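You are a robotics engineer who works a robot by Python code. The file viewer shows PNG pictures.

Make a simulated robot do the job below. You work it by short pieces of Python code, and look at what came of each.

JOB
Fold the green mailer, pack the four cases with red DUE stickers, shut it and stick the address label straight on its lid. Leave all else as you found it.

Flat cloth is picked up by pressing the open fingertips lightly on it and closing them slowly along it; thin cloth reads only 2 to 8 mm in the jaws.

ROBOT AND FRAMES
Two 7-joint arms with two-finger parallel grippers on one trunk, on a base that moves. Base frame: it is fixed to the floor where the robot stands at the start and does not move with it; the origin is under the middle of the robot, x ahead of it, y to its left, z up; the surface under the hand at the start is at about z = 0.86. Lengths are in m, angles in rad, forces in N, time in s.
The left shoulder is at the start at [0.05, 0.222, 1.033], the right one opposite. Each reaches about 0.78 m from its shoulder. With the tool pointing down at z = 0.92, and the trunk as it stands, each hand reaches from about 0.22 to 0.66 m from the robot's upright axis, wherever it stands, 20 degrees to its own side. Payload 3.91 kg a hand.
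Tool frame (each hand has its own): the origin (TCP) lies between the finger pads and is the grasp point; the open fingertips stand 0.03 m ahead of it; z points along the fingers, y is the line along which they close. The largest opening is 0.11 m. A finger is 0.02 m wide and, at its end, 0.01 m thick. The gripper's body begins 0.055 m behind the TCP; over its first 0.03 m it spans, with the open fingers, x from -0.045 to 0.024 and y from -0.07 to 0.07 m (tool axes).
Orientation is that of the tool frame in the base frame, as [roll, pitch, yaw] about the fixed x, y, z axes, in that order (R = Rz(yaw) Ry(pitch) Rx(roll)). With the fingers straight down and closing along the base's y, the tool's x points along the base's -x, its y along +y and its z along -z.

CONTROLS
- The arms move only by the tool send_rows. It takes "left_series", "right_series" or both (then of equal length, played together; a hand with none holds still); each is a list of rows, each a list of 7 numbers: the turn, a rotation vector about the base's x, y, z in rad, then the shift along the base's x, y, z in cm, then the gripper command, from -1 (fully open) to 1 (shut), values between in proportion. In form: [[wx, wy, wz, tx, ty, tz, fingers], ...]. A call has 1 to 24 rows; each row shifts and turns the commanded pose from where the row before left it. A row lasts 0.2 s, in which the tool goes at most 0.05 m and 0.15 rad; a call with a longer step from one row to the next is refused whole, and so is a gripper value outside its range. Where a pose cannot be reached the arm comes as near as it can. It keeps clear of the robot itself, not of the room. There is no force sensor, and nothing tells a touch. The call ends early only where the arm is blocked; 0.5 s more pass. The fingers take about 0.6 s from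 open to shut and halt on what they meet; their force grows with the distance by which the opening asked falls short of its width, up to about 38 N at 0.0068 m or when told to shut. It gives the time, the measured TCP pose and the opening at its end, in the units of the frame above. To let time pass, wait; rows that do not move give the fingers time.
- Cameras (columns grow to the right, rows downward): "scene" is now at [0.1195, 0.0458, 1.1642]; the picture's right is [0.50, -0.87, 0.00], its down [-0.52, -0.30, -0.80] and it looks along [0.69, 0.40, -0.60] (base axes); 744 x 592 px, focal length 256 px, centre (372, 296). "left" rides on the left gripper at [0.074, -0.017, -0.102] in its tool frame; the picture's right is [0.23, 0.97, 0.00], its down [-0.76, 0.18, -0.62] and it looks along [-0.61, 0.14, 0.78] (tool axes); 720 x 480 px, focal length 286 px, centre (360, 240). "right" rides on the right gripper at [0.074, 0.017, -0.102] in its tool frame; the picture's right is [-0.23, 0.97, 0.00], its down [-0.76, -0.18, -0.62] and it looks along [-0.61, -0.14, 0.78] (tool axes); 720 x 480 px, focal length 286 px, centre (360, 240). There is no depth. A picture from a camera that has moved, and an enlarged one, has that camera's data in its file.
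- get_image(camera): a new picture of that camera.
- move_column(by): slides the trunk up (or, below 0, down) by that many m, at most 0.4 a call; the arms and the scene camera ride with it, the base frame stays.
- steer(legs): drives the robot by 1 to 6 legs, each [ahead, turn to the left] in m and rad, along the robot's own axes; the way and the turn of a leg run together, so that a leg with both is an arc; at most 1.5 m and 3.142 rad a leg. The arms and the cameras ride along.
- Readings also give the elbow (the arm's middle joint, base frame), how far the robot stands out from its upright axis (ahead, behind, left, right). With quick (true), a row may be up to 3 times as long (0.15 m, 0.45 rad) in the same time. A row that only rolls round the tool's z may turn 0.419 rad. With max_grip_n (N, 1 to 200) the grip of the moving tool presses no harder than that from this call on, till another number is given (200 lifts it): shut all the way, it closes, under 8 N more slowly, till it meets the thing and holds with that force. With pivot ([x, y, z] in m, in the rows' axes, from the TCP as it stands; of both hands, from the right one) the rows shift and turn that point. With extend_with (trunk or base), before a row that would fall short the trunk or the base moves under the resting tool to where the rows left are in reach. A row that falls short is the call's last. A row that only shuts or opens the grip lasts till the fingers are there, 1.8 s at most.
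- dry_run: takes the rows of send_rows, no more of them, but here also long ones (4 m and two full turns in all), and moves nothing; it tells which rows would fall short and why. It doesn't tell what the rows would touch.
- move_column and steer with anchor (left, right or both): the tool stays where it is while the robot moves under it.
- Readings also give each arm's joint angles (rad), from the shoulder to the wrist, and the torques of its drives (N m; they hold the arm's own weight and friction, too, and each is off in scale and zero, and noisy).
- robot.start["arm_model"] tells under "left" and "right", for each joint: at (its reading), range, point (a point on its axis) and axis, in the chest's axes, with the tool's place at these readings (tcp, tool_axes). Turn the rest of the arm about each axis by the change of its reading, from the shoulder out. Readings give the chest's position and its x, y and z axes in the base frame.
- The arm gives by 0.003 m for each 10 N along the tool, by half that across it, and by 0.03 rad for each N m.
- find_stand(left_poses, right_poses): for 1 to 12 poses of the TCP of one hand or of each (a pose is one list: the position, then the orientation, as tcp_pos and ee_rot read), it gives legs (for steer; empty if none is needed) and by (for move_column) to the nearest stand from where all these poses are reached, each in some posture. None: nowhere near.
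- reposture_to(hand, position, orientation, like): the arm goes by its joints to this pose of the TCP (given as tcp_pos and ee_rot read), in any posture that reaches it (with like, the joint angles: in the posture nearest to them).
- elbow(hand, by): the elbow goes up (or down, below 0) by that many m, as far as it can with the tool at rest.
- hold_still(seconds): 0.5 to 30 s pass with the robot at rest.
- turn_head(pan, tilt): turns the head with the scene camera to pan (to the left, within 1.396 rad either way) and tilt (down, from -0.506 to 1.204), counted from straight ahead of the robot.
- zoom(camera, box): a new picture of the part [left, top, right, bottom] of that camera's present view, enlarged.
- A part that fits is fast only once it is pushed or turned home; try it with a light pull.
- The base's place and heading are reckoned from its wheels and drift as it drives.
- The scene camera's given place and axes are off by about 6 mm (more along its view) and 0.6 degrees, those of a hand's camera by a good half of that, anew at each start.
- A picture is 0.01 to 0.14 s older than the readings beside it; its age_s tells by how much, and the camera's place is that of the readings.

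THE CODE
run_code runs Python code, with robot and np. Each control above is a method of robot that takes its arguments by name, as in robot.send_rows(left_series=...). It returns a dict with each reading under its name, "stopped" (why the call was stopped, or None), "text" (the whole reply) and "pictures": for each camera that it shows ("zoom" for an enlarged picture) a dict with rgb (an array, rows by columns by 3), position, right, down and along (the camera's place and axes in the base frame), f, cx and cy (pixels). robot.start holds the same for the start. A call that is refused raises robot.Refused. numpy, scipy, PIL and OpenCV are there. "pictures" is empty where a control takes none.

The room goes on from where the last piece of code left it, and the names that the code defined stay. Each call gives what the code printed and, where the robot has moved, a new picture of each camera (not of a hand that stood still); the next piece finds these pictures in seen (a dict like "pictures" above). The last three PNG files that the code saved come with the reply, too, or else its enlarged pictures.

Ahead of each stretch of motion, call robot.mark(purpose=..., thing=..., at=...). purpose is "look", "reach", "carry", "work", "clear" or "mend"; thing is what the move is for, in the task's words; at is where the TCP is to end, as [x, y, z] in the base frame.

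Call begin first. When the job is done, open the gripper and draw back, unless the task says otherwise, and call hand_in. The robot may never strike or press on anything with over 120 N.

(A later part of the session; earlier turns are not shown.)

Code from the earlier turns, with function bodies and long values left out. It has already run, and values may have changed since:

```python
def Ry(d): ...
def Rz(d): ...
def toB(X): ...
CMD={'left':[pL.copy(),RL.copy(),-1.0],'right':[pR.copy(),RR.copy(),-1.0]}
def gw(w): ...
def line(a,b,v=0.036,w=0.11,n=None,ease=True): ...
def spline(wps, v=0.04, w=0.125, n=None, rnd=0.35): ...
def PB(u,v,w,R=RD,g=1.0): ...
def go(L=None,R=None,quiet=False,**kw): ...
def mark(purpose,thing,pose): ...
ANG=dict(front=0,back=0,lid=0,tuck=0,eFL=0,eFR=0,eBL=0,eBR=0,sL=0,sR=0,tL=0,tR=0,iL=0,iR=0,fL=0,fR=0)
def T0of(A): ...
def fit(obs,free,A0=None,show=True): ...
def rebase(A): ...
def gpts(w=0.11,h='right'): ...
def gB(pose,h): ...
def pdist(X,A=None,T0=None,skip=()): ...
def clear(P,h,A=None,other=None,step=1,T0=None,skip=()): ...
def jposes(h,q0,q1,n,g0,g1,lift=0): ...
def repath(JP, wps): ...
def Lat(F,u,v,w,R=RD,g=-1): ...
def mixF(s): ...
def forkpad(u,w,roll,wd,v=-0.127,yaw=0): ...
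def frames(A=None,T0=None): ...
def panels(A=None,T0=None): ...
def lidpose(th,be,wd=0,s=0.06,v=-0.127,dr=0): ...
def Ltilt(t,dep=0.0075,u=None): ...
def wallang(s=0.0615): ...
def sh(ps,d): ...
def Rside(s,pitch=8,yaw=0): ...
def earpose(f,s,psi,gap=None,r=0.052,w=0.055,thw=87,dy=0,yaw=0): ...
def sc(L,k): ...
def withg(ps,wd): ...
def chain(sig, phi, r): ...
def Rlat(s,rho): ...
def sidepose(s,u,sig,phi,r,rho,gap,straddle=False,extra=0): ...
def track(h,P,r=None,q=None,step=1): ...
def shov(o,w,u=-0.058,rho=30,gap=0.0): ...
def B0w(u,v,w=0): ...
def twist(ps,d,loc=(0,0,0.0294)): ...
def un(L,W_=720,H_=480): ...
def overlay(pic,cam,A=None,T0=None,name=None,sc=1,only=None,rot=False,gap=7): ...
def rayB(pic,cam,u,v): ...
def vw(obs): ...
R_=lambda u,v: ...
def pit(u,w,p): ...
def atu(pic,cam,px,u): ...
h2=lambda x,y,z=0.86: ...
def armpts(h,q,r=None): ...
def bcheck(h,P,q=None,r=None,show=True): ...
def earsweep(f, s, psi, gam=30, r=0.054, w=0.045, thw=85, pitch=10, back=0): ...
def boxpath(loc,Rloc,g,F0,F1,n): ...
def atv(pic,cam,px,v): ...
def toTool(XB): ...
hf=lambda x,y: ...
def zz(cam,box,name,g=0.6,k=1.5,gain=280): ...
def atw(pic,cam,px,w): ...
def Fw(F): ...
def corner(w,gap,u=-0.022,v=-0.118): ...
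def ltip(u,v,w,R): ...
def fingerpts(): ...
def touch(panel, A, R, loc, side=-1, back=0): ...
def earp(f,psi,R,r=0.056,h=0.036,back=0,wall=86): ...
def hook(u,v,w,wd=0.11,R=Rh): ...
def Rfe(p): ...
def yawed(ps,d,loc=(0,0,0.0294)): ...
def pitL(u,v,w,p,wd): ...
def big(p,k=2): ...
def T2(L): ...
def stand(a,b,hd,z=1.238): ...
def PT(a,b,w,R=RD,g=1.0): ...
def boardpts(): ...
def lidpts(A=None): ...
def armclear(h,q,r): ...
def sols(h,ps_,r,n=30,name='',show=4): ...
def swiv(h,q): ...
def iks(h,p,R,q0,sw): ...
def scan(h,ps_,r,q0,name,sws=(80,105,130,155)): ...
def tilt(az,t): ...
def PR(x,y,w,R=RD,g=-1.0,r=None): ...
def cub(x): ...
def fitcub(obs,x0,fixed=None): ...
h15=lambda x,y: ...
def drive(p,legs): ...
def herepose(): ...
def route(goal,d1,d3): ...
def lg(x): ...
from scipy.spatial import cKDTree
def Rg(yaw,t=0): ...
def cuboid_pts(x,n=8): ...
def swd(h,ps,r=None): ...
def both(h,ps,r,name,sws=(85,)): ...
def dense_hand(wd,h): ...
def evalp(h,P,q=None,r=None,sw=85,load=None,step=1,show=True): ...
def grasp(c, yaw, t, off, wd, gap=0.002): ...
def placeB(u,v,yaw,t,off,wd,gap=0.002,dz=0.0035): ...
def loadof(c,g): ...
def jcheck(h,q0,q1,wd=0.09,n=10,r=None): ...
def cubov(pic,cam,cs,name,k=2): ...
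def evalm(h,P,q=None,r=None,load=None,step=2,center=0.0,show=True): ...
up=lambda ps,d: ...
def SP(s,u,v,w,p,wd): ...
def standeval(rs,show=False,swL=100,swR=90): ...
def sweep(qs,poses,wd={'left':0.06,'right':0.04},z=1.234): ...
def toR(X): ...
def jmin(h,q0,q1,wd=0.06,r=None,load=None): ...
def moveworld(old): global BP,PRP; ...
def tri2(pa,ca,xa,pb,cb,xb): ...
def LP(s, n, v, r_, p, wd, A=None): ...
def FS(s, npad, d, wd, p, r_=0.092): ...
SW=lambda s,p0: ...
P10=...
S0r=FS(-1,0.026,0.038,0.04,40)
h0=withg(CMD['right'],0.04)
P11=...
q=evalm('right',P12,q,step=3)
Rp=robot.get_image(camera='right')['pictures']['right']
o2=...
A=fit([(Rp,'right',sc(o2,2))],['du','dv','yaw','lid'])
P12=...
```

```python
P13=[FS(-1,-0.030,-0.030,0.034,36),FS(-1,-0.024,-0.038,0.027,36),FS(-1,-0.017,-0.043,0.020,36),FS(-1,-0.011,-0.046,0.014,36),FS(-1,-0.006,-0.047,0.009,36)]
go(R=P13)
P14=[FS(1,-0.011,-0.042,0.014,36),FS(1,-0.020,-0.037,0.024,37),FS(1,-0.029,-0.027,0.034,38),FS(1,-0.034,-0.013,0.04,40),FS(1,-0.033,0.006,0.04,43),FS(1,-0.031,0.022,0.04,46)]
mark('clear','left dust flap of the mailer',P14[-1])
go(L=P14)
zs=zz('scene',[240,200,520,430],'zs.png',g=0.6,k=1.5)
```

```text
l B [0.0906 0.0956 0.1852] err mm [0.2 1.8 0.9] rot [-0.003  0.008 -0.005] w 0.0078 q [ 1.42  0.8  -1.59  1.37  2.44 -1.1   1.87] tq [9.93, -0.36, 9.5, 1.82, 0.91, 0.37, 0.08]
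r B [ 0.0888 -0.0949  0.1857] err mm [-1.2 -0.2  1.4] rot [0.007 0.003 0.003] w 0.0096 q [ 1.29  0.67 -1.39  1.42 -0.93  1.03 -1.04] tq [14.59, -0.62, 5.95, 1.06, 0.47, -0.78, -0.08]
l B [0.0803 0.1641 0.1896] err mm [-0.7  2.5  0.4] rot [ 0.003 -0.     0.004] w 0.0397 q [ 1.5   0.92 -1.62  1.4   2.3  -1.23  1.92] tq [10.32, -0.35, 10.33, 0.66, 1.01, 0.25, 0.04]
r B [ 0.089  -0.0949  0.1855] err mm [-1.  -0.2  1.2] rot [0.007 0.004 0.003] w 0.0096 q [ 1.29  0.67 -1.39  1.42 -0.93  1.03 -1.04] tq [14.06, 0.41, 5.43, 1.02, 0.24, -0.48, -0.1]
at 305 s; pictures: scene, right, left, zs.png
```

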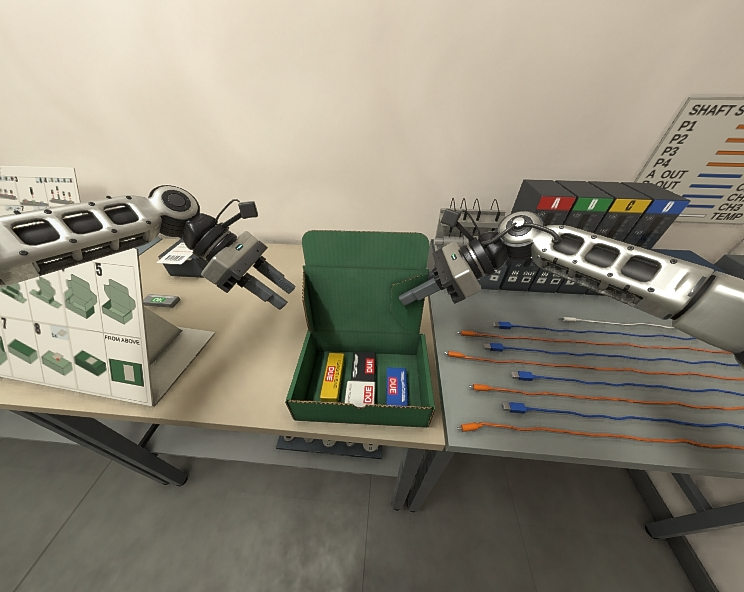

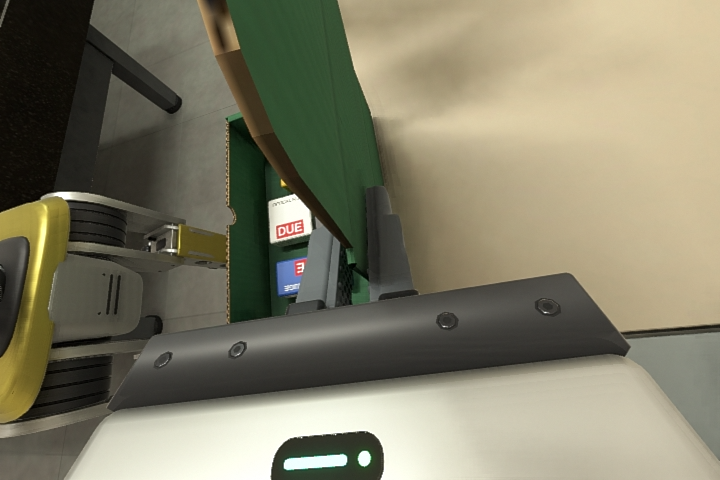

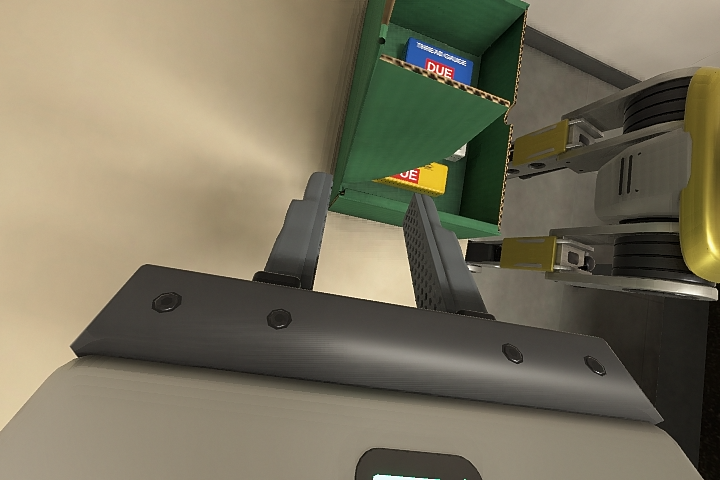

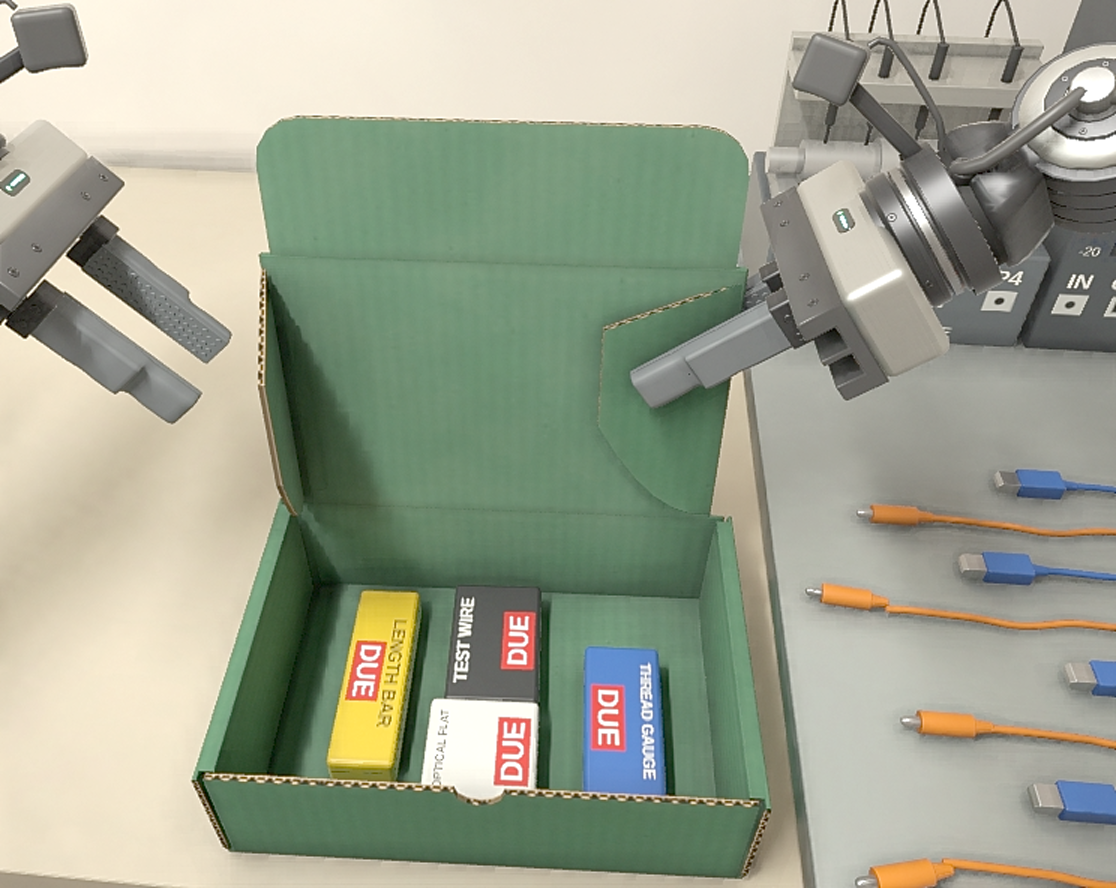

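```python
Lp=seen['left']
o1=[('sL',(-0.08,0.1965,0.0),(191,777)),('sR',(-0.08,-0.1965,0.0),(771,810)),('sR',(0.08,-0.1965,0.0),(731,518)),('sL',(-0.08,0.1235,0.0),(225,849)),('sR',(-0.08,-0.1235,0.0),(746,877)),('lid',(0.3065,0.112,0.0015),(262,255)),('lid',(0.3065,-0.112,0.0015),(745,270)),('fL',(0.279,0.176,0.0015),(261,386)),('fR',(0.279,-0.176,0.0015),(603,328))]
o2=[('fL',(0.279,0.176,0.0015),(509,104)),('fL',(0.30,0.112,0.0015),(381,58)),('sR',(-0.08,-0.1965,0.0),(529,3)),('sL',(-0.08,0.1965,0.0),(502,233))]
A=fit([(zs,'scene',sc(o1,1.5)),(Lp,'left',o2)],['du','dv','yaw','lid','fL','fR'],{'fL':95,'fR':170})
T=frames(A,T0of(A))['fL']
for px in((509,104),(381,58)): print(np.round(atw(Lp,'left',px,(T@np.r_[(0.279,0.176) if px[0]>400 else (0.30,0.112),0.0015,1])[2]),4))
```

```text
{'du': -0.2, 'dv': -3.0, 'yaw': 0.3, 'lid': -5.1, 'fL': 101.1, 'fR': 171.0} res mm [1.1 1.2 0.1 0.9 0.4 0.2 0.2 1.4 0.7 2.8 0.9 2.4 2. ]
[0.0337 0.0983 0.2081]
[0.0958 0.1103 0.2221]
at 305 s; pictures: none, as the robot has not moved
```

```python
rebase(A); print({k:round(float(ANG[k]),1) for k in('lid','fL','fR','back','front')}); LPT=cKDTree(lidpts())
Rt=Rside(1,58)
TK=[touch('tuck',{'tuck':a_},Rt,(0.3065+0.044,0.05)) for a_ in(0,12,25,38,51,64,77,89,99,107)]
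T0=touch('tuck',{'tuck':0},Rt,(0.3065+0.044,0.05),back=0.012)
P15=spline([CMD['left'],LP(1,0.03,0.15,0.16,52,0.02),LP(1,0.036,0.11,0.2,57,0.0),T0],v=0.036)
q=evalm('left',P15,step=1); q=evalm('left',TK,q,step=3)
for a_,p in zip((0,12,25,38,51,64,77,89,99,107),TK):
    X=gB(p,'left'); Y=gB(CMD['right'],'right'); Pn=panels({'tuck':a_})['tuck']; E=np.concatenate([np.linspace(a,b,15) for a,b in zip(Pn,np.roll(Pn,1,0))])
    print(a_,np.round(toB(p[0]),3),pdist(X,{'tuck':a_},skip=('tuck',))[:2],'hands %.3f'%np.min(np.linalg.norm(X[:,None]-Y[None],axis=-1)),'tuck-right hand',pdist(Y,{'tuck':a_},skip=[n for n in frames() if n!='tuck'])[0],'tuck-flap',pdist(E[np.linalg.norm(E-Pn[0]*[1,0,1]-E*[0,1,0],axis=1)>0.02],{'tuck':a_},skip=[n for n in frames() if n not in('fL',)])[0])
```

```text
{'lid': -5.1, 'fL': 101.1, 'fR': 171.0, 'back': 88.9, 'front': 89.5}
 0 [0.61  0.196 0.208] [ 1.55  0.86 -1.62  1.32  2.3  -1.3   1.94] sw 92 m 0.56 e 0.000 | hand brd 0.082 lid 0.029 | arm 0.057 0.146
 1 [0.626 0.198 0.231] [ 1.6   0.8  -1.62  1.22  2.29 -1.37  1.96] sw 91 m 0.57 e 0.000 | hand brd 0.109 lid 0.028 | arm 0.076 0.155
 2 [0.642 0.193 0.256] [ 1.66  0.72 -1.62  1.12  2.27 -1.44  1.98] sw 91 m 0.56 e 0.000 | hand brd 0.130 lid 0.029 | arm 0.101 0.162
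 3 [0.651 0.175 0.279] [ 1.72  0.64 -1.63  1.07  2.25 -1.48  2.03] sw 91 m 0.52 e 0.000 | hand brd 0.163 lid 0.023 | arm 0.129 0.161
 4 [0.654 0.148 0.293] [ 1.76  0.58 -1.63  1.07  2.23 -1.47  2.09] sw 92 m 0.53 e 0.000 | hand brd 0.197 lid 0.022 | arm 0.152 0.153
 5 [0.652 0.121 0.294] [ 1.77  0.56 -1.64  1.15  2.2  -1.39  2.15] sw 93 m 0.61 e 0.000 | hand brd 0.221 lid 0.017 | arm 0.164 0.138
 6 [0.65  0.098 0.294] [ 1.78  0.54 -1.64  1.21  2.17 -1.32  2.2 ] sw 94 m 0.68 e 0.000 | hand brd 0.242 lid 0.014 | arm 0.173 0.126
n 7 min marg 0.52 maxerr 0.000 hand brd 0.082 lid 0.014 arm brd 0.057 lid 0.126
 0 [0.639 0.097 0.295] [ 1.79  0.58 -1.65  1.28  2.17 -1.31  2.24] sw 94 m 0.70 e 0.000 | hand brd 0.243 lid 0.003 | arm 0.175 0.126
 3 [0.601 0.096 0.297] [ 1.82  0.68 -1.65  1.49  2.15 -1.25  2.34] sw 94 m 0.66 e 0.000 | hand brd 0.242 lid 0.006 | arm 0.182 0.128
 6 [0.576 0.095 0.277] [ 1.8   0.74 -1.68  1.64  2.11 -1.18  2.4 ] sw 94 m 0.61 e 0.000 | hand brd 0.233 lid 0.028 | arm 0.178 0.115
 9 [0.57  0.094 0.254] [ 1.77  0.76 -1.7   1.69  2.08 -1.13  2.4 ] sw 95 m 0.60 e 0.000 | hand brd 0.221 lid 0.022 | arm 0.168 0.097
n 10 min marg 0.60 maxerr 0.000 hand brd 0.221 lid 0.003 arm brd 0.168 lid 0.097
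0 [0.121 0.066 0.295] (0.039, 'lid') hands 0.146 tuck-right hand 0.016 tuck-flap 0.027
12 [0.107 0.066 0.299] (0.04, 'lid') hands 0.147 tuck-right hand 0.015 tuck-flap 0.027
25 [0.093 0.066 0.299] (0.04, 'lid') hands 0.146 tuck-right hand 0.015 tuck-flap 0.027
38 [0.083 0.066 0.297] (0.038, 'lid') hands 0.145 tuck-right hand 0.016 tuck-flap 0.025
51 [0.074 0.066 0.293] (0.036, 'lid') hands 0.142 tuck-right hand 0.016 tuck-flap 0.023
64 [0.065 0.066 0.286] (0.034, 'lid') hands 0.137 tuck-right hand 0.016 tuck-flap 0.02
77 [0.058 0.066 0.277] (0.033, 'lid') hands 0.132 tuck-right hand 0.015 tuck-flap 0.016
89 [0.054 0.066 0.267] (0.033, 'lid') hands 0.126 tuck-right hand 0.016 tuck-flap 0.012
99 [0.052 0.066 0.259] (0.034, 'lid') hands 0.122 tuck-right hand 0.014 tuck-flap 0.008
107 [0.052 0.066 0.253] (0.032, 'lid') hands 0.119 tuck-right hand 0.013 tuck-flap 0.005
at 305 s; pictures: none, as the robot has not moved
```

```python
mark('reach','tuck flap of the lid',T0)
go(L=P15,R=[withg(CMD['right'],0.002)],quiet=True)
mark('work','tuck flap of the lid (fold)',TK[-1])
go(L=TK)
zs=zz('scene',[240,170,520,430],'zs.png',g=0.6,k=1.5)
```

```text
l B [0.0515 0.0666 0.2576] err mm [-0.4  1.   4.2] rot [-0.007 -0.008  0.006] w 0.0 q [ 1.79  0.77 -1.72  1.7   2.09 -1.12  2.4 ] tq [7.3, -1.0, 6.22, 1.2, 0.54, -0.48, 0.02]
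r B [ 0.0877 -0.0912  0.1854] err mm [-2.   0.8  1.1] rot [ 0.004 -0.005  0.029] w 0.0085 q [ 1.3   0.67 -1.4   1.41 -0.92  1.04 -1.07] tq [13.64, 2.01, 5.36, -1.56, -0.05, -1.26, 0.56]
at 309 s; pictures: scene, right, left, zs.png
```

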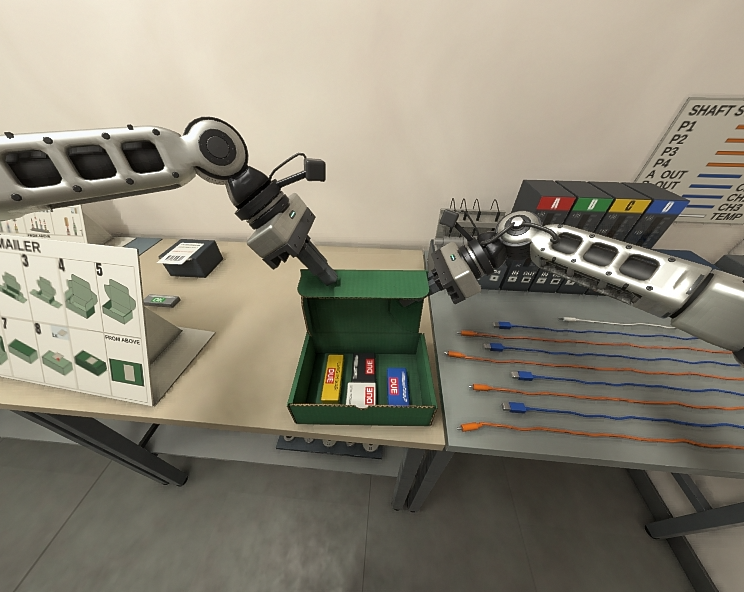

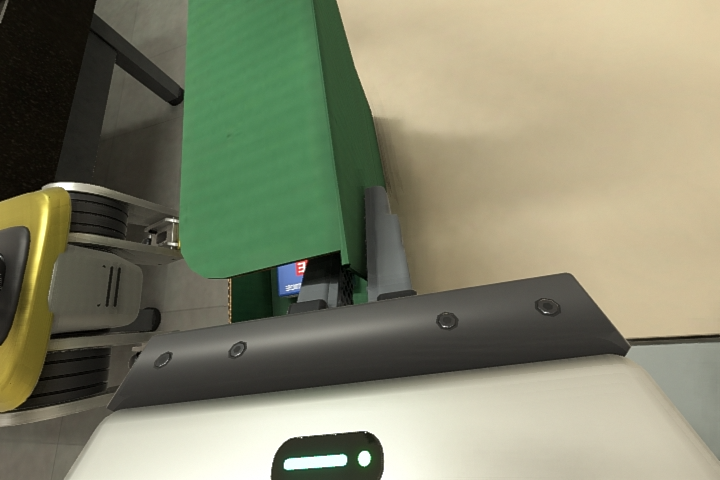

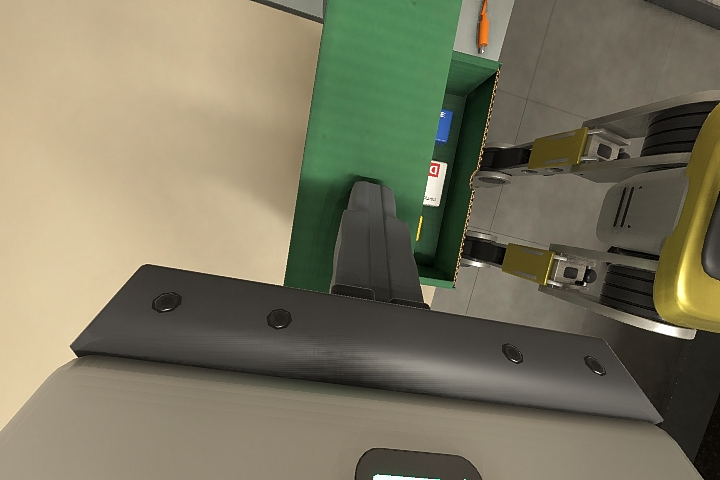

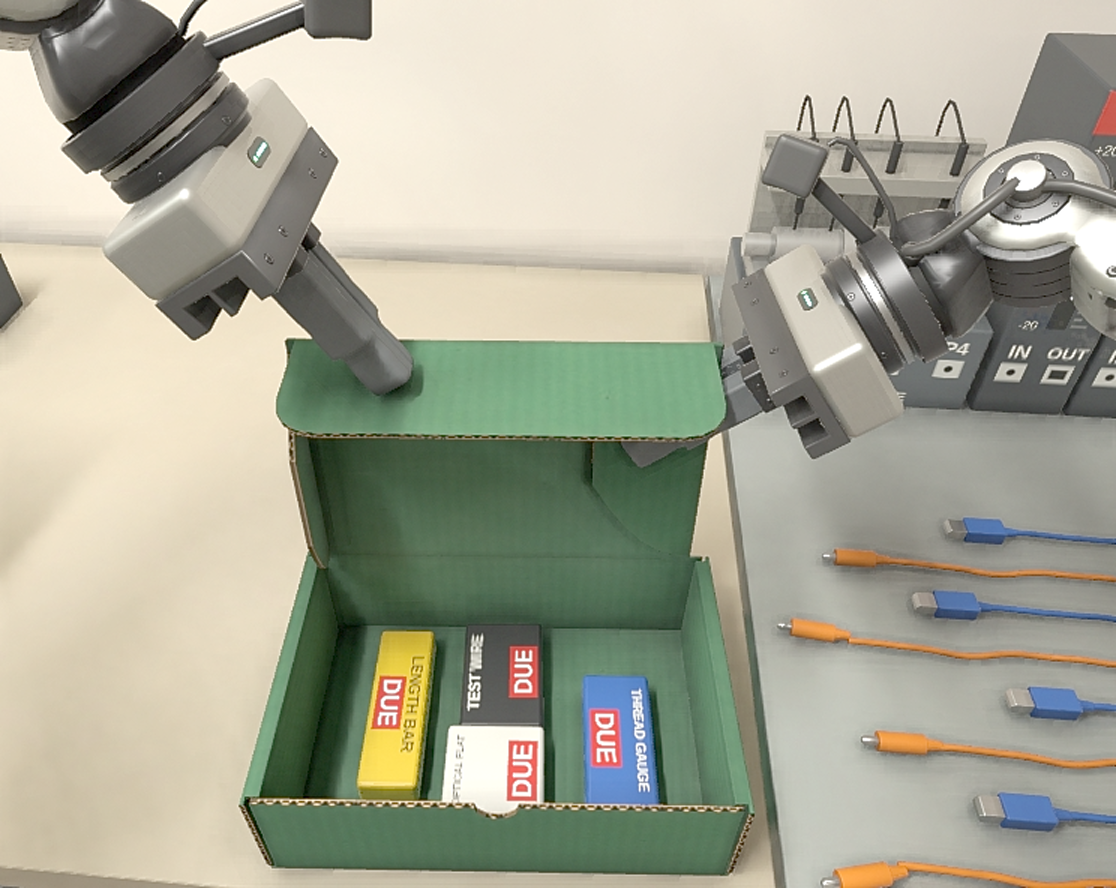

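```python
Lp=seen['left']; Rp=seen['right']
o1=[('sL',(-0.08,0.1965,0.0),(241,801)),('sR',(-0.08,-0.1965,0.0),(754,814)),('sR',(0.08,-0.1965,0.0),(708,559)),('sL',(-0.08,0.1235,0.0),(269,864)),('sR',(-0.08,-0.1235,0.0),(733,876)),('lid',(0.3065,0.112,0.0015),(288,340)),('lid',(0.3065,-0.112,0.0015),(723,346)),('tuck',(0.3745,0.087,0.0015),(315,436)),('tuck',(0.3745,-0.087,0.0015),(680,440))]
o2=[('sR',(-0.08,-0.1965,0.0),(503,63)),('sL',(-0.08,0.1965,0.0),(455,287))]
o3=[('lid',(0.3065,-0.112,0.0015),(346,266)),('tuck',(0.3745,-0.087,0.0015),(183,246))]
A=fit([(zs,'scene',sc(o1,1.5)),(Lp,'left',o2),(Rp,'right',o3)],['du','dv','yaw','lid','tuck'],{'tuck':100})
overlay(zs,'scene',A,T0of(A),name='ov.png',sc=1.5,only=['tuck','front','lid'])
```

```text
{'du': -2.3, 'dv': -1.9, 'yaw': 1.8, 'lid': -3.7, 'tuck': 101.0} res mm [1.3 0.5 1.2 1.4 1.  1.4 1.4 0.7 3.4 0.8 2.6 1.7 1. ]
at 309 s; pictures: ov.png
```

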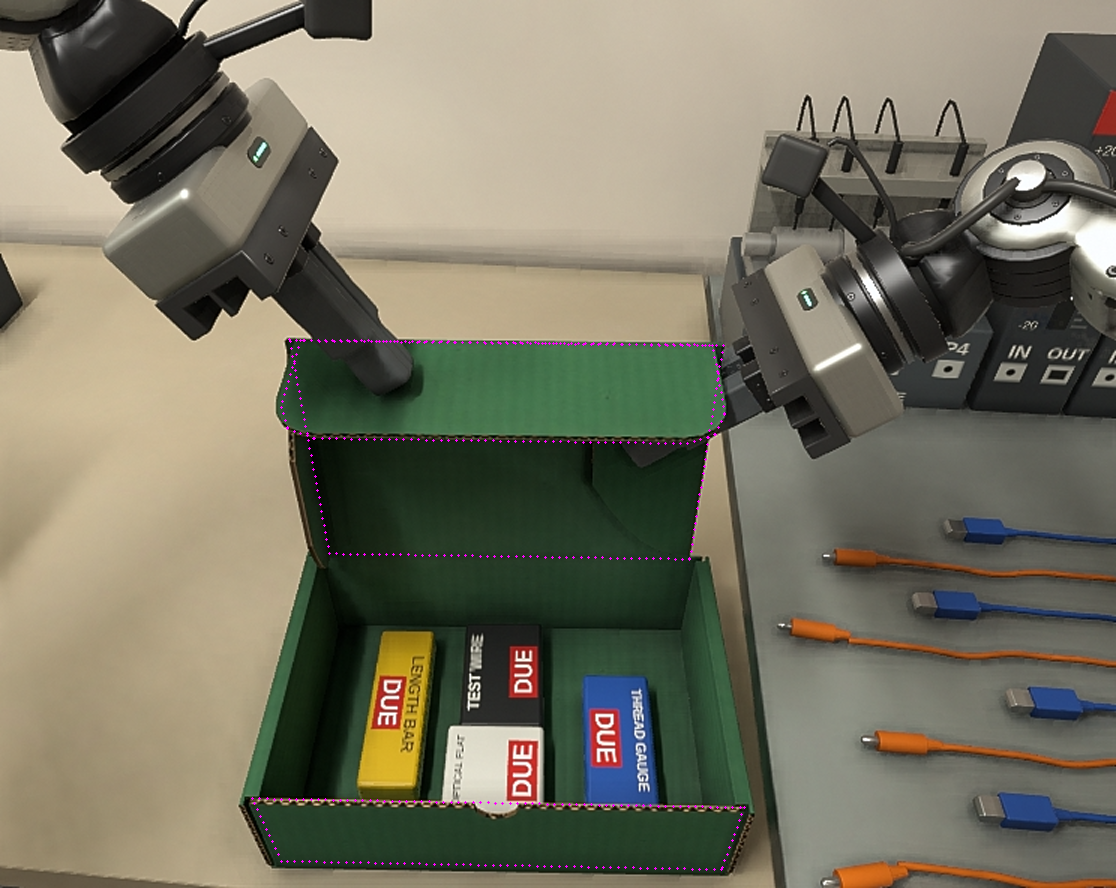

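```python
A_bent=dict(A); A0=dict(A,yaw=A['yaw']*0.6,du=A['du']*0.6,dv=A['dv']*0.6,lid=-4.5,tuck=52); rebase(A0)
def fingers(wd,sgn):
    return np.array([[x,sgn*(wd/2+t),z] for x in(-.01,.01) for z,t in((0.0294,0),(0.0294,0.006),(0.026,0.009),(0.005,0),(0.005,0.015),(-0.02,0))])
def odist(panel,A,X):   # height of points above the panel's outer face, and their place along it
    T=frames(A)[panel]; Y=(X-T[:3,3])@T[:3,:3]; return -Y[:,2],Y[:,0]
def cup(lam,psi,l=0.044,v=0.005,p=70,wd=0.07,back=0.0,gapB=0.0,tilt_=None,yaw=0):
    A={'lid':lam,'tuck':psi}; T=frames(A)['tuck']; n=-T[:3,2]; E=(T@np.r_[0.3065+l,v,0,1])[:3]
    def pose(t):
        R=Rz(yaw)@Ry(-t)@Rside(1,p); o=E-R@np.array([0,wd/2+0.003,0.0294]); X=fingers(wd,1)@R.T+o; d,x=odist('tuck',A,X); m=(x>0.3065)&(x<0.3745); o=o+n*(back-d[m].min())
        XB=fingers(wd,-1)@R.T+o; dB,xB=odist('lid',A,XB); mB=xB<0.3065
        return o,R,(dB[mB].min() if mB.any() else 0.05),0.3065-xB[np.argmin(dB)]
    t=0.0
    if tilt_ is not None: t=tilt_
    elif pose(0)[2]<gapB:
        from scipy.optimize import brentq
        t=brentq(lambda t:pose(t)[2]-gapB,0,60)
    o,R,dB,m=pose(t); return PB(*o,R,gw(wd)),t,dB,m
LPS=[(-4.5,53),(2,55),(10,57),(18,59),(26,62),(34,65),(42,69),(48,75),(52,83),(55,92),(57.5,101),(59,110),(63,110),(67,110),(70,110)]
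CP=[]
for lam,psi in LPS:
    ps,t,dB,m=cup(lam,psi); CP.append(ps); tp=(frames({'lid':lam,'tuck':psi})['tuck']@np.r_[0.3745,0,0,1])[:3]
    print(lam,psi,np.round(toB(ps[0]),3),'tilt %.0f B gap %.3f m %.3f'%(t,dB,m),'tuck tip',np.round(tp[[0,2]],4),pdist(gB(ps,'left'),{'lid':lam,'tuck':psi},skip=('tuck','lid','fL','fR'))[:2])
q=evalm('left',spline([CMD['left']]+CP[:1])+CP,step=2)
```

```text
-4.5 53 [0.105 0.015 0.291] tilt 0 B gap 0.050 m -0.088 tuck tip [0.0461 0.2759] (0.184, 'back')
2 55 [0.083 0.015 0.287] tilt 0 B gap 0.050 m -0.026 tuck tip [0.0222 0.2689] (0.183, 'back')
10 57 [0.056 0.015 0.279] tilt 0 B gap 0.050 m -0.014 tuck tip [-0.0052  0.2568] (0.172, 'back')
18 59 [0.032 0.015 0.267] tilt 0 B gap 0.050 m -0.003 tuck tip [-0.0303  0.2409] (0.16, 'back')
26 62 [0.01  0.015 0.25 ] tilt 0 B gap 0.027 m 0.009 tuck tip [-0.0526  0.2204] (0.146, 'back')
34 65 [-0.01   0.015  0.232] tilt 0 B gap 0.020 m 0.019 tuck tip [-0.0711  0.197 ] (0.127, 'front')
42 69 [-0.026  0.015  0.21 ] tilt 0 B gap 0.012 m 0.029 tuck tip [-0.0852  0.1703] (0.104, 'front')
48 75 [-0.035  0.015  0.19 ] tilt 0 B gap 0.005 m 0.038 tuck tip [-0.0909  0.1462] (0.084, 'front')
52 83 [-0.038  0.015  0.175] tilt 1 B gap 0.000 m 0.047 tuck tip [-0.0895  0.1267] (0.068, 'front')
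55 92 [-0.039  0.015  0.164] tilt 5 B gap -0.000 m 0.053 tuck tip [-0.0838  0.1109] (0.054, 'front')
57.5 101 [-0.037  0.015  0.155] tilt 8 B gap 0.000 m 0.060 tuck tip [-0.0758  0.0986] (0.043, 'front')
59 110 [-0.031  0.015  0.148] tilt 8 B gap 0.000 m 0.068 tuck tip [-0.0662  0.0913] (0.037, 'front')
63 110 [-0.036  0.015  0.14 ] tilt 12 B gap -0.000 m 0.068 tuck tip [-0.0669  0.081 ] (0.026, 'front')
67 110 [-0.04   0.015  0.132] tilt 16 B gap 0.000 m 0.068 tuck tip [-0.067   0.0708] (0.015, 'front')
70 110 [-0.043  0.015  0.126] tilt 19 B gap -0.000 m 0.068 tuck tip [-0.0665  0.0631] (0.007, 'front')
 0 [0.586 0.079 0.265] [ 1.82  0.66 -1.73  1.59  2.08 -1.18  2.43] sw 98 m 0.57 e 0.000 | hand brd 0.250 lid 0.005 | arm 0.184 0.097
 2 [0.623 0.047 0.291] [ 1.88  0.41 -1.74  1.31  2.08 -1.33  2.45] sw 102 m 0.56 e 0.000 | hand brd 0.310 lid 0.032 | arm 0.217 0.118
 4 [0.601 0.046 0.287] [ 1.9   0.46 -1.75  1.44  2.07 -1.29  2.52] sw 102 m 0.49 e 0.000 | hand brd 0.309 lid 0.013 | arm 0.218 0.116
 6 [0.55  0.043 0.267] [ 1.92  0.55 -1.78  1.71  2.02 -1.19  2.67] sw 103 m 0.33 e 0.000 | hand brd 0.302 lid 0.015 | arm 0.218 0.112
 8 [0.508 0.04  0.232] [ 1.9   0.61 -1.84  1.91  1.92 -1.08  2.8 ] sw 104 m 0.20 e 0.000 | hand brd 0.295 lid 0.044 | arm 0.214 0.108
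10 [0.483 0.039 0.19 ] [ 1.86  0.62 -1.91  2.02  1.8  -0.98  2.9 ] sw 106 m 0.10 e 0.000 | hand brd 0.293 lid 0.039 | arm 0.204 0.104
12 [0.479 0.039 0.164] [ 2.04  0.52 -2.2   2.09  1.71 -0.69  3.  ] sw 121 m 0.00 e 0.000 | hand brd 0.295 lid 0.025 | arm 0.231 0.109
14 [0.487 0.039 0.149] [ 2.24  0.27 -2.52  2.09  1.83 -0.33  3.  ] sw 143 m 0.00 e 0.000 | hand brd 0.294 lid 0.019 | arm 0.268 0.096
16 [0.478 0.039 0.132] [ 2.26  0.22 -2.57  2.09  1.78 -0.26  3.  ] sw 146 m 0.00 e 0.021 | hand brd 0.298 lid 0.015 | arm 0.270 0.091
17 [0.475 0.038 0.126] [ 2.25  0.24 -2.57  2.08  1.73 -0.26  3.  ] sw 146 m 0.00 e 0.029 | hand brd 0.300 lid 0.007 | arm 0.266 0.088
n 18 min marg 0.00 maxerr 0.029 hand brd 0.250 lid 0.003 arm brd 0.184 lid 0.088
at 309 s; pictures: none, as the robot has not moved
```

```python
from scipy.optimize import brentq
def cup(lam,psi,l=0.044,v=0.012,p=70,wd=0.08,back=0.0,gapB=0.0,tilt_=None,yaw=-32):
    A={'lid':lam,'tuck':psi}; T=frames(A)['tuck']; n=-T[:3,2]; E=(T@np.r_[0.3065+l,v,0,1])[:3]
    def pose(t):
        R=Ry(-t)@Rz(yaw)@Rside(1,p); o=E-R@np.array([0,wd/2+0.003,0.0294]); X=fingers(wd,1)@R.T+o; d,x=odist('tuck',A,X); m=(x>0.3065)&(x<0.3745); o=o+n*(back-d[m].min())
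        X=fingers(wd,1)@R.T+o; d,x=odist('tuck',A,X); iA=np.argmin(np.where(m,d,9))
        XB=fingers(wd,-1)@R.T+o; dB,xB=odist('lid',A,XB); mB=xB<0.3065
        return o,R,(dB[mB].min() if mB.any() else 0.05),0.3065-xB[np.argmin(dB)],x[iA]-0.3065,X[iA],XB[np.argmin(dB)]
    t=0.0
    if tilt_ is not None: t=tilt_
    elif pose(0)[2]<gapB: t=brentq(lambda t:pose(t)[2]-gapB,0,60)
    o,R,dB,m,lA,XA,XB=pose(t); return PB(*o,R,gw(wd)),t,dB,m,lA,XA,XB
for p_,yaw in((70,-32),(75,-40)):
    CP=[]
    for lam,psi in LPS:
        ps,t,dB,m,lA,XA,XB=cup(lam,psi,p=p_,yaw=yaw); CP.append(ps)
        if p_==70: print(lam,psi,np.round(toB(ps[0]),3),'tilt %.0f B gap %.3f m %.3f lA %.3f'%(t,dB,m,lA),np.round(XA,3),np.round(XB,3),pdist(gB(ps,'left'),{'lid':lam,'tuck':psi},skip=('tuck','lid','fL','fR'))[:2])
    q=evalm('left',spline([CMD['left']]+CP[:1])+CP,step=3)
stopR=SP(-1,0.0815+0.016+0.055,0.038,0.04,50,0.11); waitR=SP(-1,0.16,-0.17,0.12,45,0.11)
LPT=cKDTree(lidpts({'lid':45,'tuck':70,'fR':100})); q=evalm('right',line(CMD['right'],waitR)+line(waitR,stopR),step=2); LPT=cKDTree(lidpts())
for lam in(20,35,50): print(lam,pdist(gB(stopR,'right'),{'lid':lam,'fR':100},skip=('back',)))
```

```text
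-4.5 53 [ 0.107 -0.002  0.289] tilt 0 B gap 0.050 m -0.040 lA 0.052 [0.058 0.006 0.265] [ 0.131 -0.04   0.265] (0.183, 'back')
2 55 [ 0.085 -0.002  0.284] tilt 0 B gap 0.050 m -0.030 lA 0.040 [0.045 0.022 0.253] [ 0.108 -0.04   0.26 ] (0.18, 'back')
10 57 [ 0.059 -0.002  0.277] tilt 0 B gap 0.050 m -0.020 lA 0.040 [0.02  0.022 0.246] [ 0.083 -0.04   0.252] (0.17, 'back')
18 59 [ 0.035 -0.002  0.265] tilt 0 B gap 0.039 m -0.011 lA 0.041 [-0.004  0.022  0.234] [ 0.059 -0.04   0.241] (0.159, 'back')
26 62 [ 0.013 -0.002  0.25 ] tilt 0 B gap 0.027 m -0.000 lA 0.041 [-0.026  0.022  0.219] [ 0.037 -0.04   0.226] (0.145, 'back')
34 65 [-0.006 -0.002  0.232] tilt 0 B gap 0.018 m 0.009 lA 0.037 [-0.04   0.018  0.201] [ 0.017 -0.04   0.208] (0.129, 'front')
42 69 [-0.023 -0.002  0.211] tilt 0 B gap 0.012 m 0.018 lA 0.038 [-0.057  0.018  0.18 ] [ 0.001 -0.04   0.187] (0.106, 'front')
48 75 [-0.032 -0.002  0.192] tilt 0 B gap 0.005 m 0.026 lA 0.039 [-0.067  0.018  0.161] [-0.009 -0.04   0.168] (0.086, 'front')
52 83 [-0.036 -0.002  0.177] tilt 0 B gap -0.000 m 0.034 lA 0.041 [-0.07   0.018  0.145] [-0.012 -0.04   0.152] (0.07, 'front')
55 92 [-0.038 -0.002  0.167] tilt 5 B gap -0.000 m 0.039 lA 0.042 [-0.069  0.018  0.132] [-0.012 -0.04   0.145] (0.056, 'front')
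57.5 101 [-0.037 -0.002  0.158] tilt 9 B gap 0.000 m 0.045 lA 0.043 [-0.066  0.018  0.122] [-0.01  -0.04   0.137] (0.045, 'front')
59 110 [-0.033 -0.002  0.151] tilt 10 B gap 0.000 m 0.052 lA 0.044 [-0.061  0.018  0.114] [-0.005 -0.04   0.131] (0.039, 'front')
63 110 [-0.038 -0.002  0.143] tilt 14 B gap 0.000 m 0.052 lA 0.044 [-0.064  0.018  0.104] [-0.009 -0.04   0.125] (0.028, 'front')
67 110 [-0.042 -0.002  0.134] tilt 18 B gap 0.000 m 0.052 lA 0.044 [-0.065  0.018  0.094] [-0.012 -0.04   0.118] (0.017, 'front')
70 110 [-0.045 -0.002  0.128] tilt 21 B gap 0.000 m 0.052 lA 0.044 [-0.066  0.018  0.087] [-0.014 -0.04   0.114] (0.01, 'front')
 0 [0.578 0.085 0.259] [ 1.79  0.7  -1.71  1.61  2.11 -1.18  2.32] sw 96 m 0.68 e 0.000 | hand brd 0.236 lid 0.008 | arm 0.173 0.094
 3 [0.608 0.05  0.278] [ 1.8   0.42 -1.68  1.27  2.14 -1.42  2.02] sw 97 m 0.58 e 0.000 | hand brd 0.277 lid 0.008 | arm 0.198 0.101
 6 [0.626 0.03  0.289] [ 1.81  0.24 -1.68  1.02  2.13 -1.57  1.82] sw 98 m 0.44 e 0.000 | hand brd 0.301 lid 0.026 | arm 0.221 0.111
 9 [0.554 0.026 0.266] [ 1.82  0.42 -1.69  1.48  2.11 -1.4   2.05] sw 99 m 0.60 e 0.000 | hand brd 0.303 lid 0.007 | arm 0.206 0.097
12 [0.496 0.022 0.212] [ 1.77  0.51 -1.76  1.79  2.01 -1.23  2.22] sw 101 m 0.73 e 0.000 | hand brd 0.310 lid 0.028 | arm 0.192 0.078
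15 [0.481 0.021 0.167] [ 1.74  0.52 -1.85  1.92  1.82 -1.08  2.32] sw 103 m 0.60 e 0.000 | hand brd 0.312 lid 0.046 | arm 0.184 0.081
18 [0.481 0.021 0.143] [ 1.74  0.52 -1.93  2.01  1.57 -0.97  2.46] sw 105 m 0.50 e 0.000 | hand brd 0.312 lid 0.028 | arm 0.185 0.096
20 [0.474 0.021 0.128] [ 1.74  0.51 -1.99  2.11  1.32 -0.92  2.65] sw 107 m 0.35 e 0.000 | hand brd 0.316 lid 0.010 | arm 0.184 0.102
n 21 min marg 0.35 maxerr 0.000 hand brd 0.236 lid 0.002 arm brd 0.173 lid 0.068
 0 [0.576 0.086 0.258] [ 1.79  0.7  -1.71  1.62  2.1  -1.18  2.32] sw 96 m 0.68 e 0.000 | hand brd 0.236 lid 0.009 | arm 0.174 0.094
 3 [0.601 0.052 0.275] [ 1.81  0.44 -1.69  1.33  2.12 -1.41  2.03] sw 98 m 0.60 e 0.000 | hand brd 0.276 lid 0.003 | arm 0.199 0.100
 6 [0.623 0.022 0.291] [ 1.83  0.18 -1.69  1.    2.09 -1.61  1.72] sw 100 m 0.39 e 0.000 | hand brd 0.312 lid 0.023 | arm 0.234 0.118
 9 [0.574 0.019 0.277] [ 1.85  0.31 -1.7   1.33  2.08 -1.51  1.9 ] sw 101 m 0.50 e 0.000 | hand brd 0.313 lid 0.004 | arm 0.220 0.110
12 [0.509 0.015 0.233] [ 1.82  0.42 -1.74  1.69  2.02 -1.34  2.1 ] sw 102 m 0.66 e 0.000 | hand brd 0.318 lid 0.022 | arm 0.205 0.092
15 [0.476 0.014 0.182] [ 1.81  0.45 -1.85  1.95  1.76 -1.14  2.31] sw 105 m 0.56 e 0.000 | hand brd 0.328 lid 0.060 | arm 0.200 0.108
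18 [0.476 0.014 0.156] [ 1.82  0.43 -1.94  2.07  1.46 -1.04  2.51] sw 109 m 0.45 e 0.000 | hand brd 0.329 lid 0.040 | arm 0.202 0.129
21 [0.463 0.013 0.131] [ 1.8   0.38 -2.04  2.2   1.07 -1.06  2.83] sw 111 m 0.18 e 0.000 | hand brd 0.332 lid 0.012 | arm 0.197 0.138
n 22 min marg 0.18 maxerr 0.000 hand brd 0.236 lid 0.002 arm brd 0.174 lid 0.086
 0 [ 0.629 -0.081  0.176] [ 1.31  0.66 -1.41  1.34 -0.93  1.07 -1.11] sw 82 m 0.93 e 0.000 | hand brd 0.474 lid 0.053 | arm 0.593 0.173
 2 [ 0.674 -0.137  0.15 ] [ 1.32  0.61 -1.41  1.05 -0.96  1.22 -1.33] sw 83 m 0.79 e 0.000 | hand brd 0.537 lid 0.060 | arm 0.641 0.211
 4 [ 0.687 -0.135  0.133] [ 1.31  0.55 -1.43  0.95 -0.98  1.22 -1.38] sw 84 m 0.79 e 0.000 | hand brd 0.536 lid 0.047 | arm 0.636 0.203
 6 [ 0.681 -0.07   0.109] [ 1.29  0.42 -1.48  0.95 -1.04  1.11 -1.29] sw 84 m 0.83 e 0.000 | hand brd 0.468 lid 0.014 | arm 0.567 0.150
 8 [0.675 0.003 0.082] [ 1.27  0.24 -1.52  0.86 -1.09  1.02 -1.22] sw 84 m 0.64 e 0.000 | hand brd 0.392 lid 0.006 | arm 0.491 0.092
10 [0.67  0.053 0.063] [ 1.25  0.07 -1.55  0.7  -1.11  0.99 -1.21] sw 83 m 0.47 e 0.000 | hand brd 0.339 lid 0.004 | arm 0.440 0.052
n 11 min marg 0.47 maxerr 0.000 hand brd 0.339 lid 0.004 arm brd 0.440 lid 0.052
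20 (0.0, 'lid', array([ 0.076, -0.016,  0.088]))
35 (0.002, 'lid', array([ 0.076, -0.016,  0.088]))
50 (0.004, 'lid', array([ 0.082, -0.001,  0.071]))
at 309 s; pictures: none, as the robot has not moved
```

```python
c0=cup(-4.5,44,v=0.002)[0]
back=[touch('tuck',{'tuck':a_},Rt,(0.3065+0.044,0.05)) for a_ in(90,76,60,44)]
PL=back+line(back[-1],c0,v=0.03,w=0.125)
P16=[FS(-1,-0.011,-0.042,0.014,36),FS(-1,-0.020,-0.037,0.024,36),FS(-1,-0.029,-0.027,0.034,37),FS(-1,-0.034,-0.013,0.04,38),FS(-1,-0.033,0.006,0.04,39)]
waitR=SP(-1,0.165,-0.14,0.11,46,0.11)
PRr=[CMD['right']]*3+P16+spline([P16[-1],FS(-1,-0.02,0.03,0.05,41),withg(SP(-1,0.13,-0.16,0.15,44,0.07),0.07),waitR],v=0.03)
LPT=cKDTree(lidpts({'fR':100,'tuck':52})); evalm('left',PL[3:],step=1); evalm('right',PRr[7:],step=1)
mark('clear','lid of the green mailer',c0)
go(L=PL,R=PRr)
zs=zz('scene',[240,170,520,430],'zs.png',g=0.6,k=1.5)
```

```text
0 [0.592 0.096 0.295] [ 1.84  0.71 -1.68  1.56  2.15 -1.22  2.38] sw 95 m 0.62 e 0.000 | hand brd 0.241 lid 0.007 | arm 0.185 0.144
 1 [0.598 0.084 0.295] [ 1.83  0.63 -1.68  1.48  2.16 -1.27  2.3 ] sw 95 m 0.70 e 0.000 | hand brd 0.255 lid 0.007 | arm 0.188 0.144
 2 [0.607 0.067 0.295] [ 1.83  0.53 -1.67  1.36  2.16 -1.35  2.18] sw 96 m 0.65 e 0.000 | hand brd 0.270 lid 0.006 | arm 0.194 0.143
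 3 [0.618 0.048 0.295] [ 1.82  0.4  -1.67  1.21  2.16 -1.44  2.04] sw 97 m 0.56 e 0.000 | hand brd 0.284 lid 0.006 | arm 0.204 0.141
 4 [0.627 0.031 0.295] [ 1.82  0.28 -1.67  1.06  2.15 -1.53  1.9 ] sw 98 m 0.48 e 0.000 | hand brd 0.301 lid 0.007 | arm 0.217 0.136
 5 [0.633 0.02  0.294] [ 1.81  0.19 -1.67  0.94  2.14 -1.59  1.8 ] sw 98 m 0.42 e 0.000 | hand brd 0.313 lid 0.007 | arm 0.229 0.133
n 6 min marg 0.42 maxerr 0.000 hand brd 0.241 lid 0.006 arm brd 0.185 lid 0.133
 0 [ 0.605 -0.117  0.187] [ 1.32  0.79 -1.41  1.45 -0.92  1.12 -1.1 ] sw 84 m 0.88 e 0.000 | hand brd 0.507 lid 0.009 | arm 0.625 0.140
 1 [ 0.619 -0.132  0.185] [ 1.33  0.77 -1.41  1.37 -0.92  1.18 -1.15] sw 84 m 0.82 e 0.000 | hand brd 0.524 lid 0.026 | arm 0.638 0.155
 2 [ 0.641 -0.143  0.178] [ 1.34  0.74 -1.41  1.27 -0.95  1.21 -1.22] sw 84 m 0.80 e 0.000 | hand brd 0.537 lid 0.035 | arm 0.646 0.164
 3 [ 0.663 -0.142  0.163] [ 1.34  0.67 -1.42  1.16 -0.98  1.2  -1.29] sw 84 m 0.81 e 0.000 | hand brd 0.540 lid 0.036 | arm 0.643 0.159
 4 [ 0.68  -0.134  0.146] [ 1.33  0.59 -1.43  1.03 -0.99  1.21 -1.34] sw 83 m 0.80 e 0.000 | hand brd 0.536 lid 0.030 | arm 0.634 0.150
 5 [ 0.693 -0.125  0.131] [ 1.32  0.51 -1.43  0.9  -0.99  1.22 -1.38] sw 83 m 0.79 e 0.000 | hand brd 0.526 lid 0.027 | arm 0.626 0.142
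n 6 min marg 0.79 maxerr 0.000 hand brd 0.507 lid 0.009 arm brd 0.625 lid 0.140
l B [ 0.1137 -0.0108  0.2941] err mm [-0.1  1.4 -0. ] rot [-0.001 -0.002  0.003] w 0.08 q [ 1.81  0.2  -1.67  0.96  2.13 -1.58  1.81] tq [12.0, 0.2, 8.55, -1.39, 0.61, 0.16, 0.0]
r B [ 0.1646 -0.1579  0.1298] err mm [-0.4  2.5 -1.3] rot [0.007 0.004 0.001] w 0.1101 q [ 1.3   0.51 -1.41  0.91 -1.01  1.23 -1.38] tq [16.6, 0.73, 4.63, 1.69, 0.52, -0.23, -0.06]
at 312 s; pictures: scene, right, left, zs.png
```

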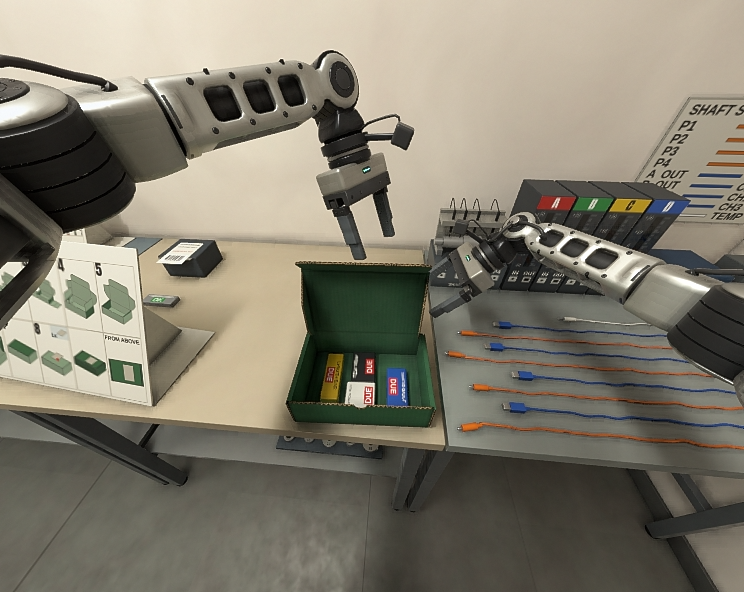

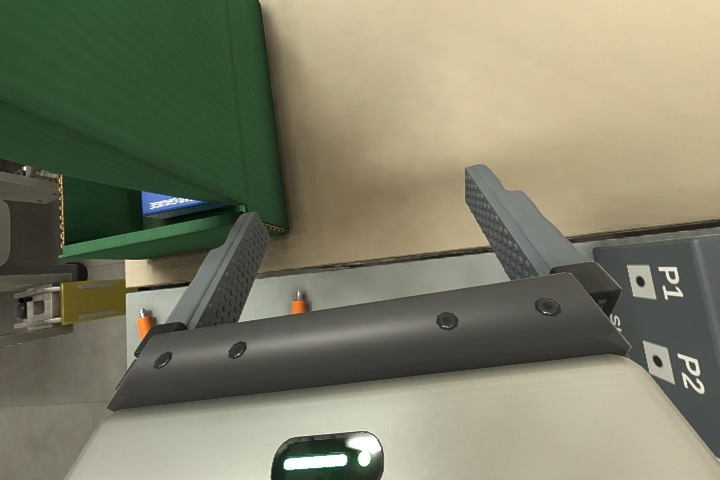

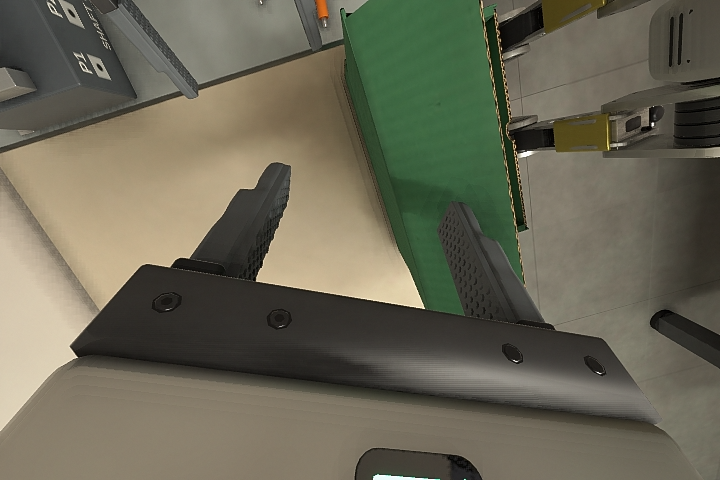

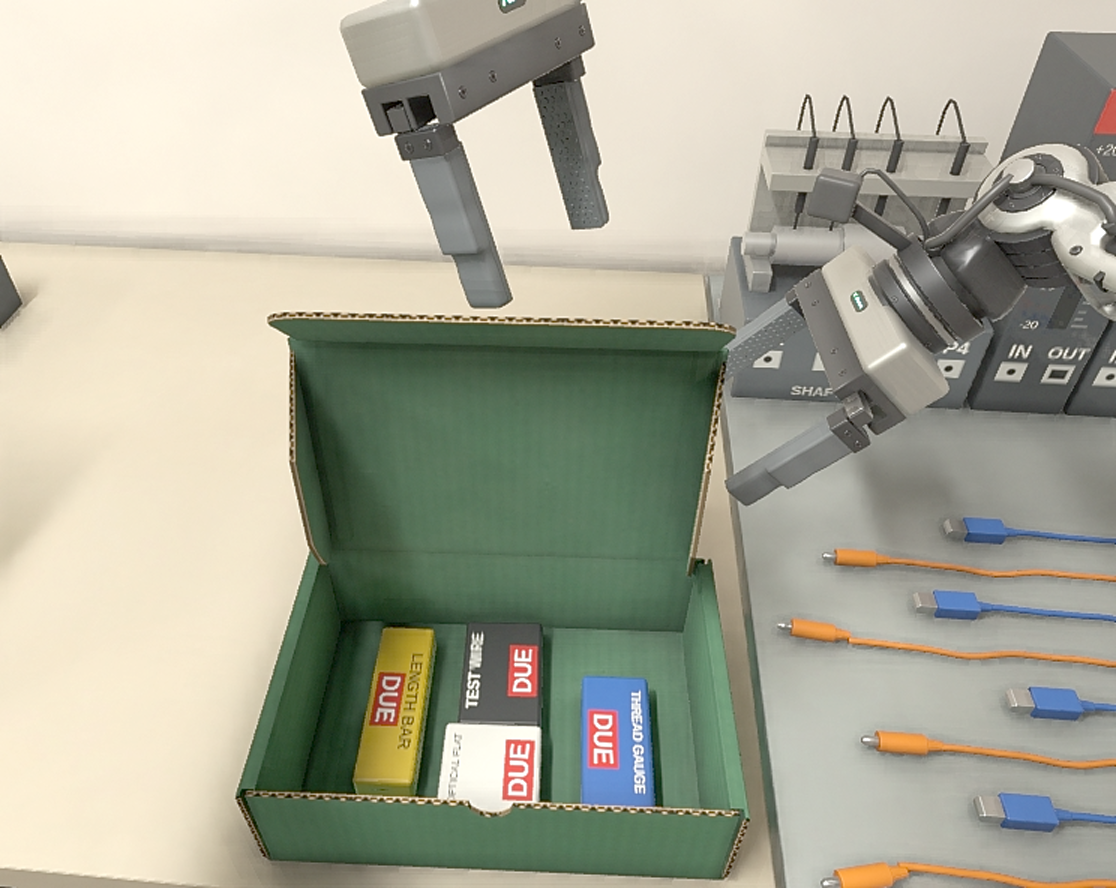

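```python
Lp=seen['left']; Rp=seen['right']
o1=[('sL',(-0.08,0.1965,0.0),(237,793)),('sR',(-0.08,-0.1965,0.0),(750,819)),('sR',(0.08,-0.1965,0.0),(710,561)),('sL',(-0.08,0.1235,0.0),(265,857)),('sR',(-0.08,-0.1235,0.0),(729,877)),('lid',(0.3065,0.112,0.0015),(290,338)),('tuck',(0.3745,0.087,0.0015),(303,314)),('tuck',(0.3745,-0.087,0.0015),(690,325)),('fL',(0.279,0.176,0.0015),(293,457)),('fR',(0.279,-0.176,0.0015),(708,470))]
o2=[('lid',(0.3065,-0.112,0.0015),(343,10)),('sL',(-0.08,0.1965,0.0),(529,228)),('sR',(-0.08,-0.1965,0.0),(494,7))]
o3=[('sR',(-0.08,-0.1965,0.0),(59,257)),('sR',(0.08,-0.1235,0.0),(289,233))]
A=fit([(zs,'scene',sc(o1,1.5)),(Lp,'left',o2),(Rp,'right',o3)],['du','dv','yaw','lid','tuck','fL','fR'],{'fR':100})
rebase(A); LPT=cKDTree(lidpts())
overlay(Lp,'left',name='ovl.png',sc=2,only=['tuck','front','lid','back']); overlay(Rp,'right',name='ovr.png',sc=2,only=['fR','sR','lid','back'])
```

```text
{'du': 0.8, 'dv': 0.7, 'yaw': -0.6, 'lid': -1.8, 'tuck': 48.3, 'fL': 101.8, 'fR': 101.3} res mm [0.9 1.9 0.8 0.5 2.  0.1 1.6 3.3 0.3 0.1 1.2 2.9 2.5 3.1 3.1]
at 312 s; pictures: ovl.png, ovr.png
```

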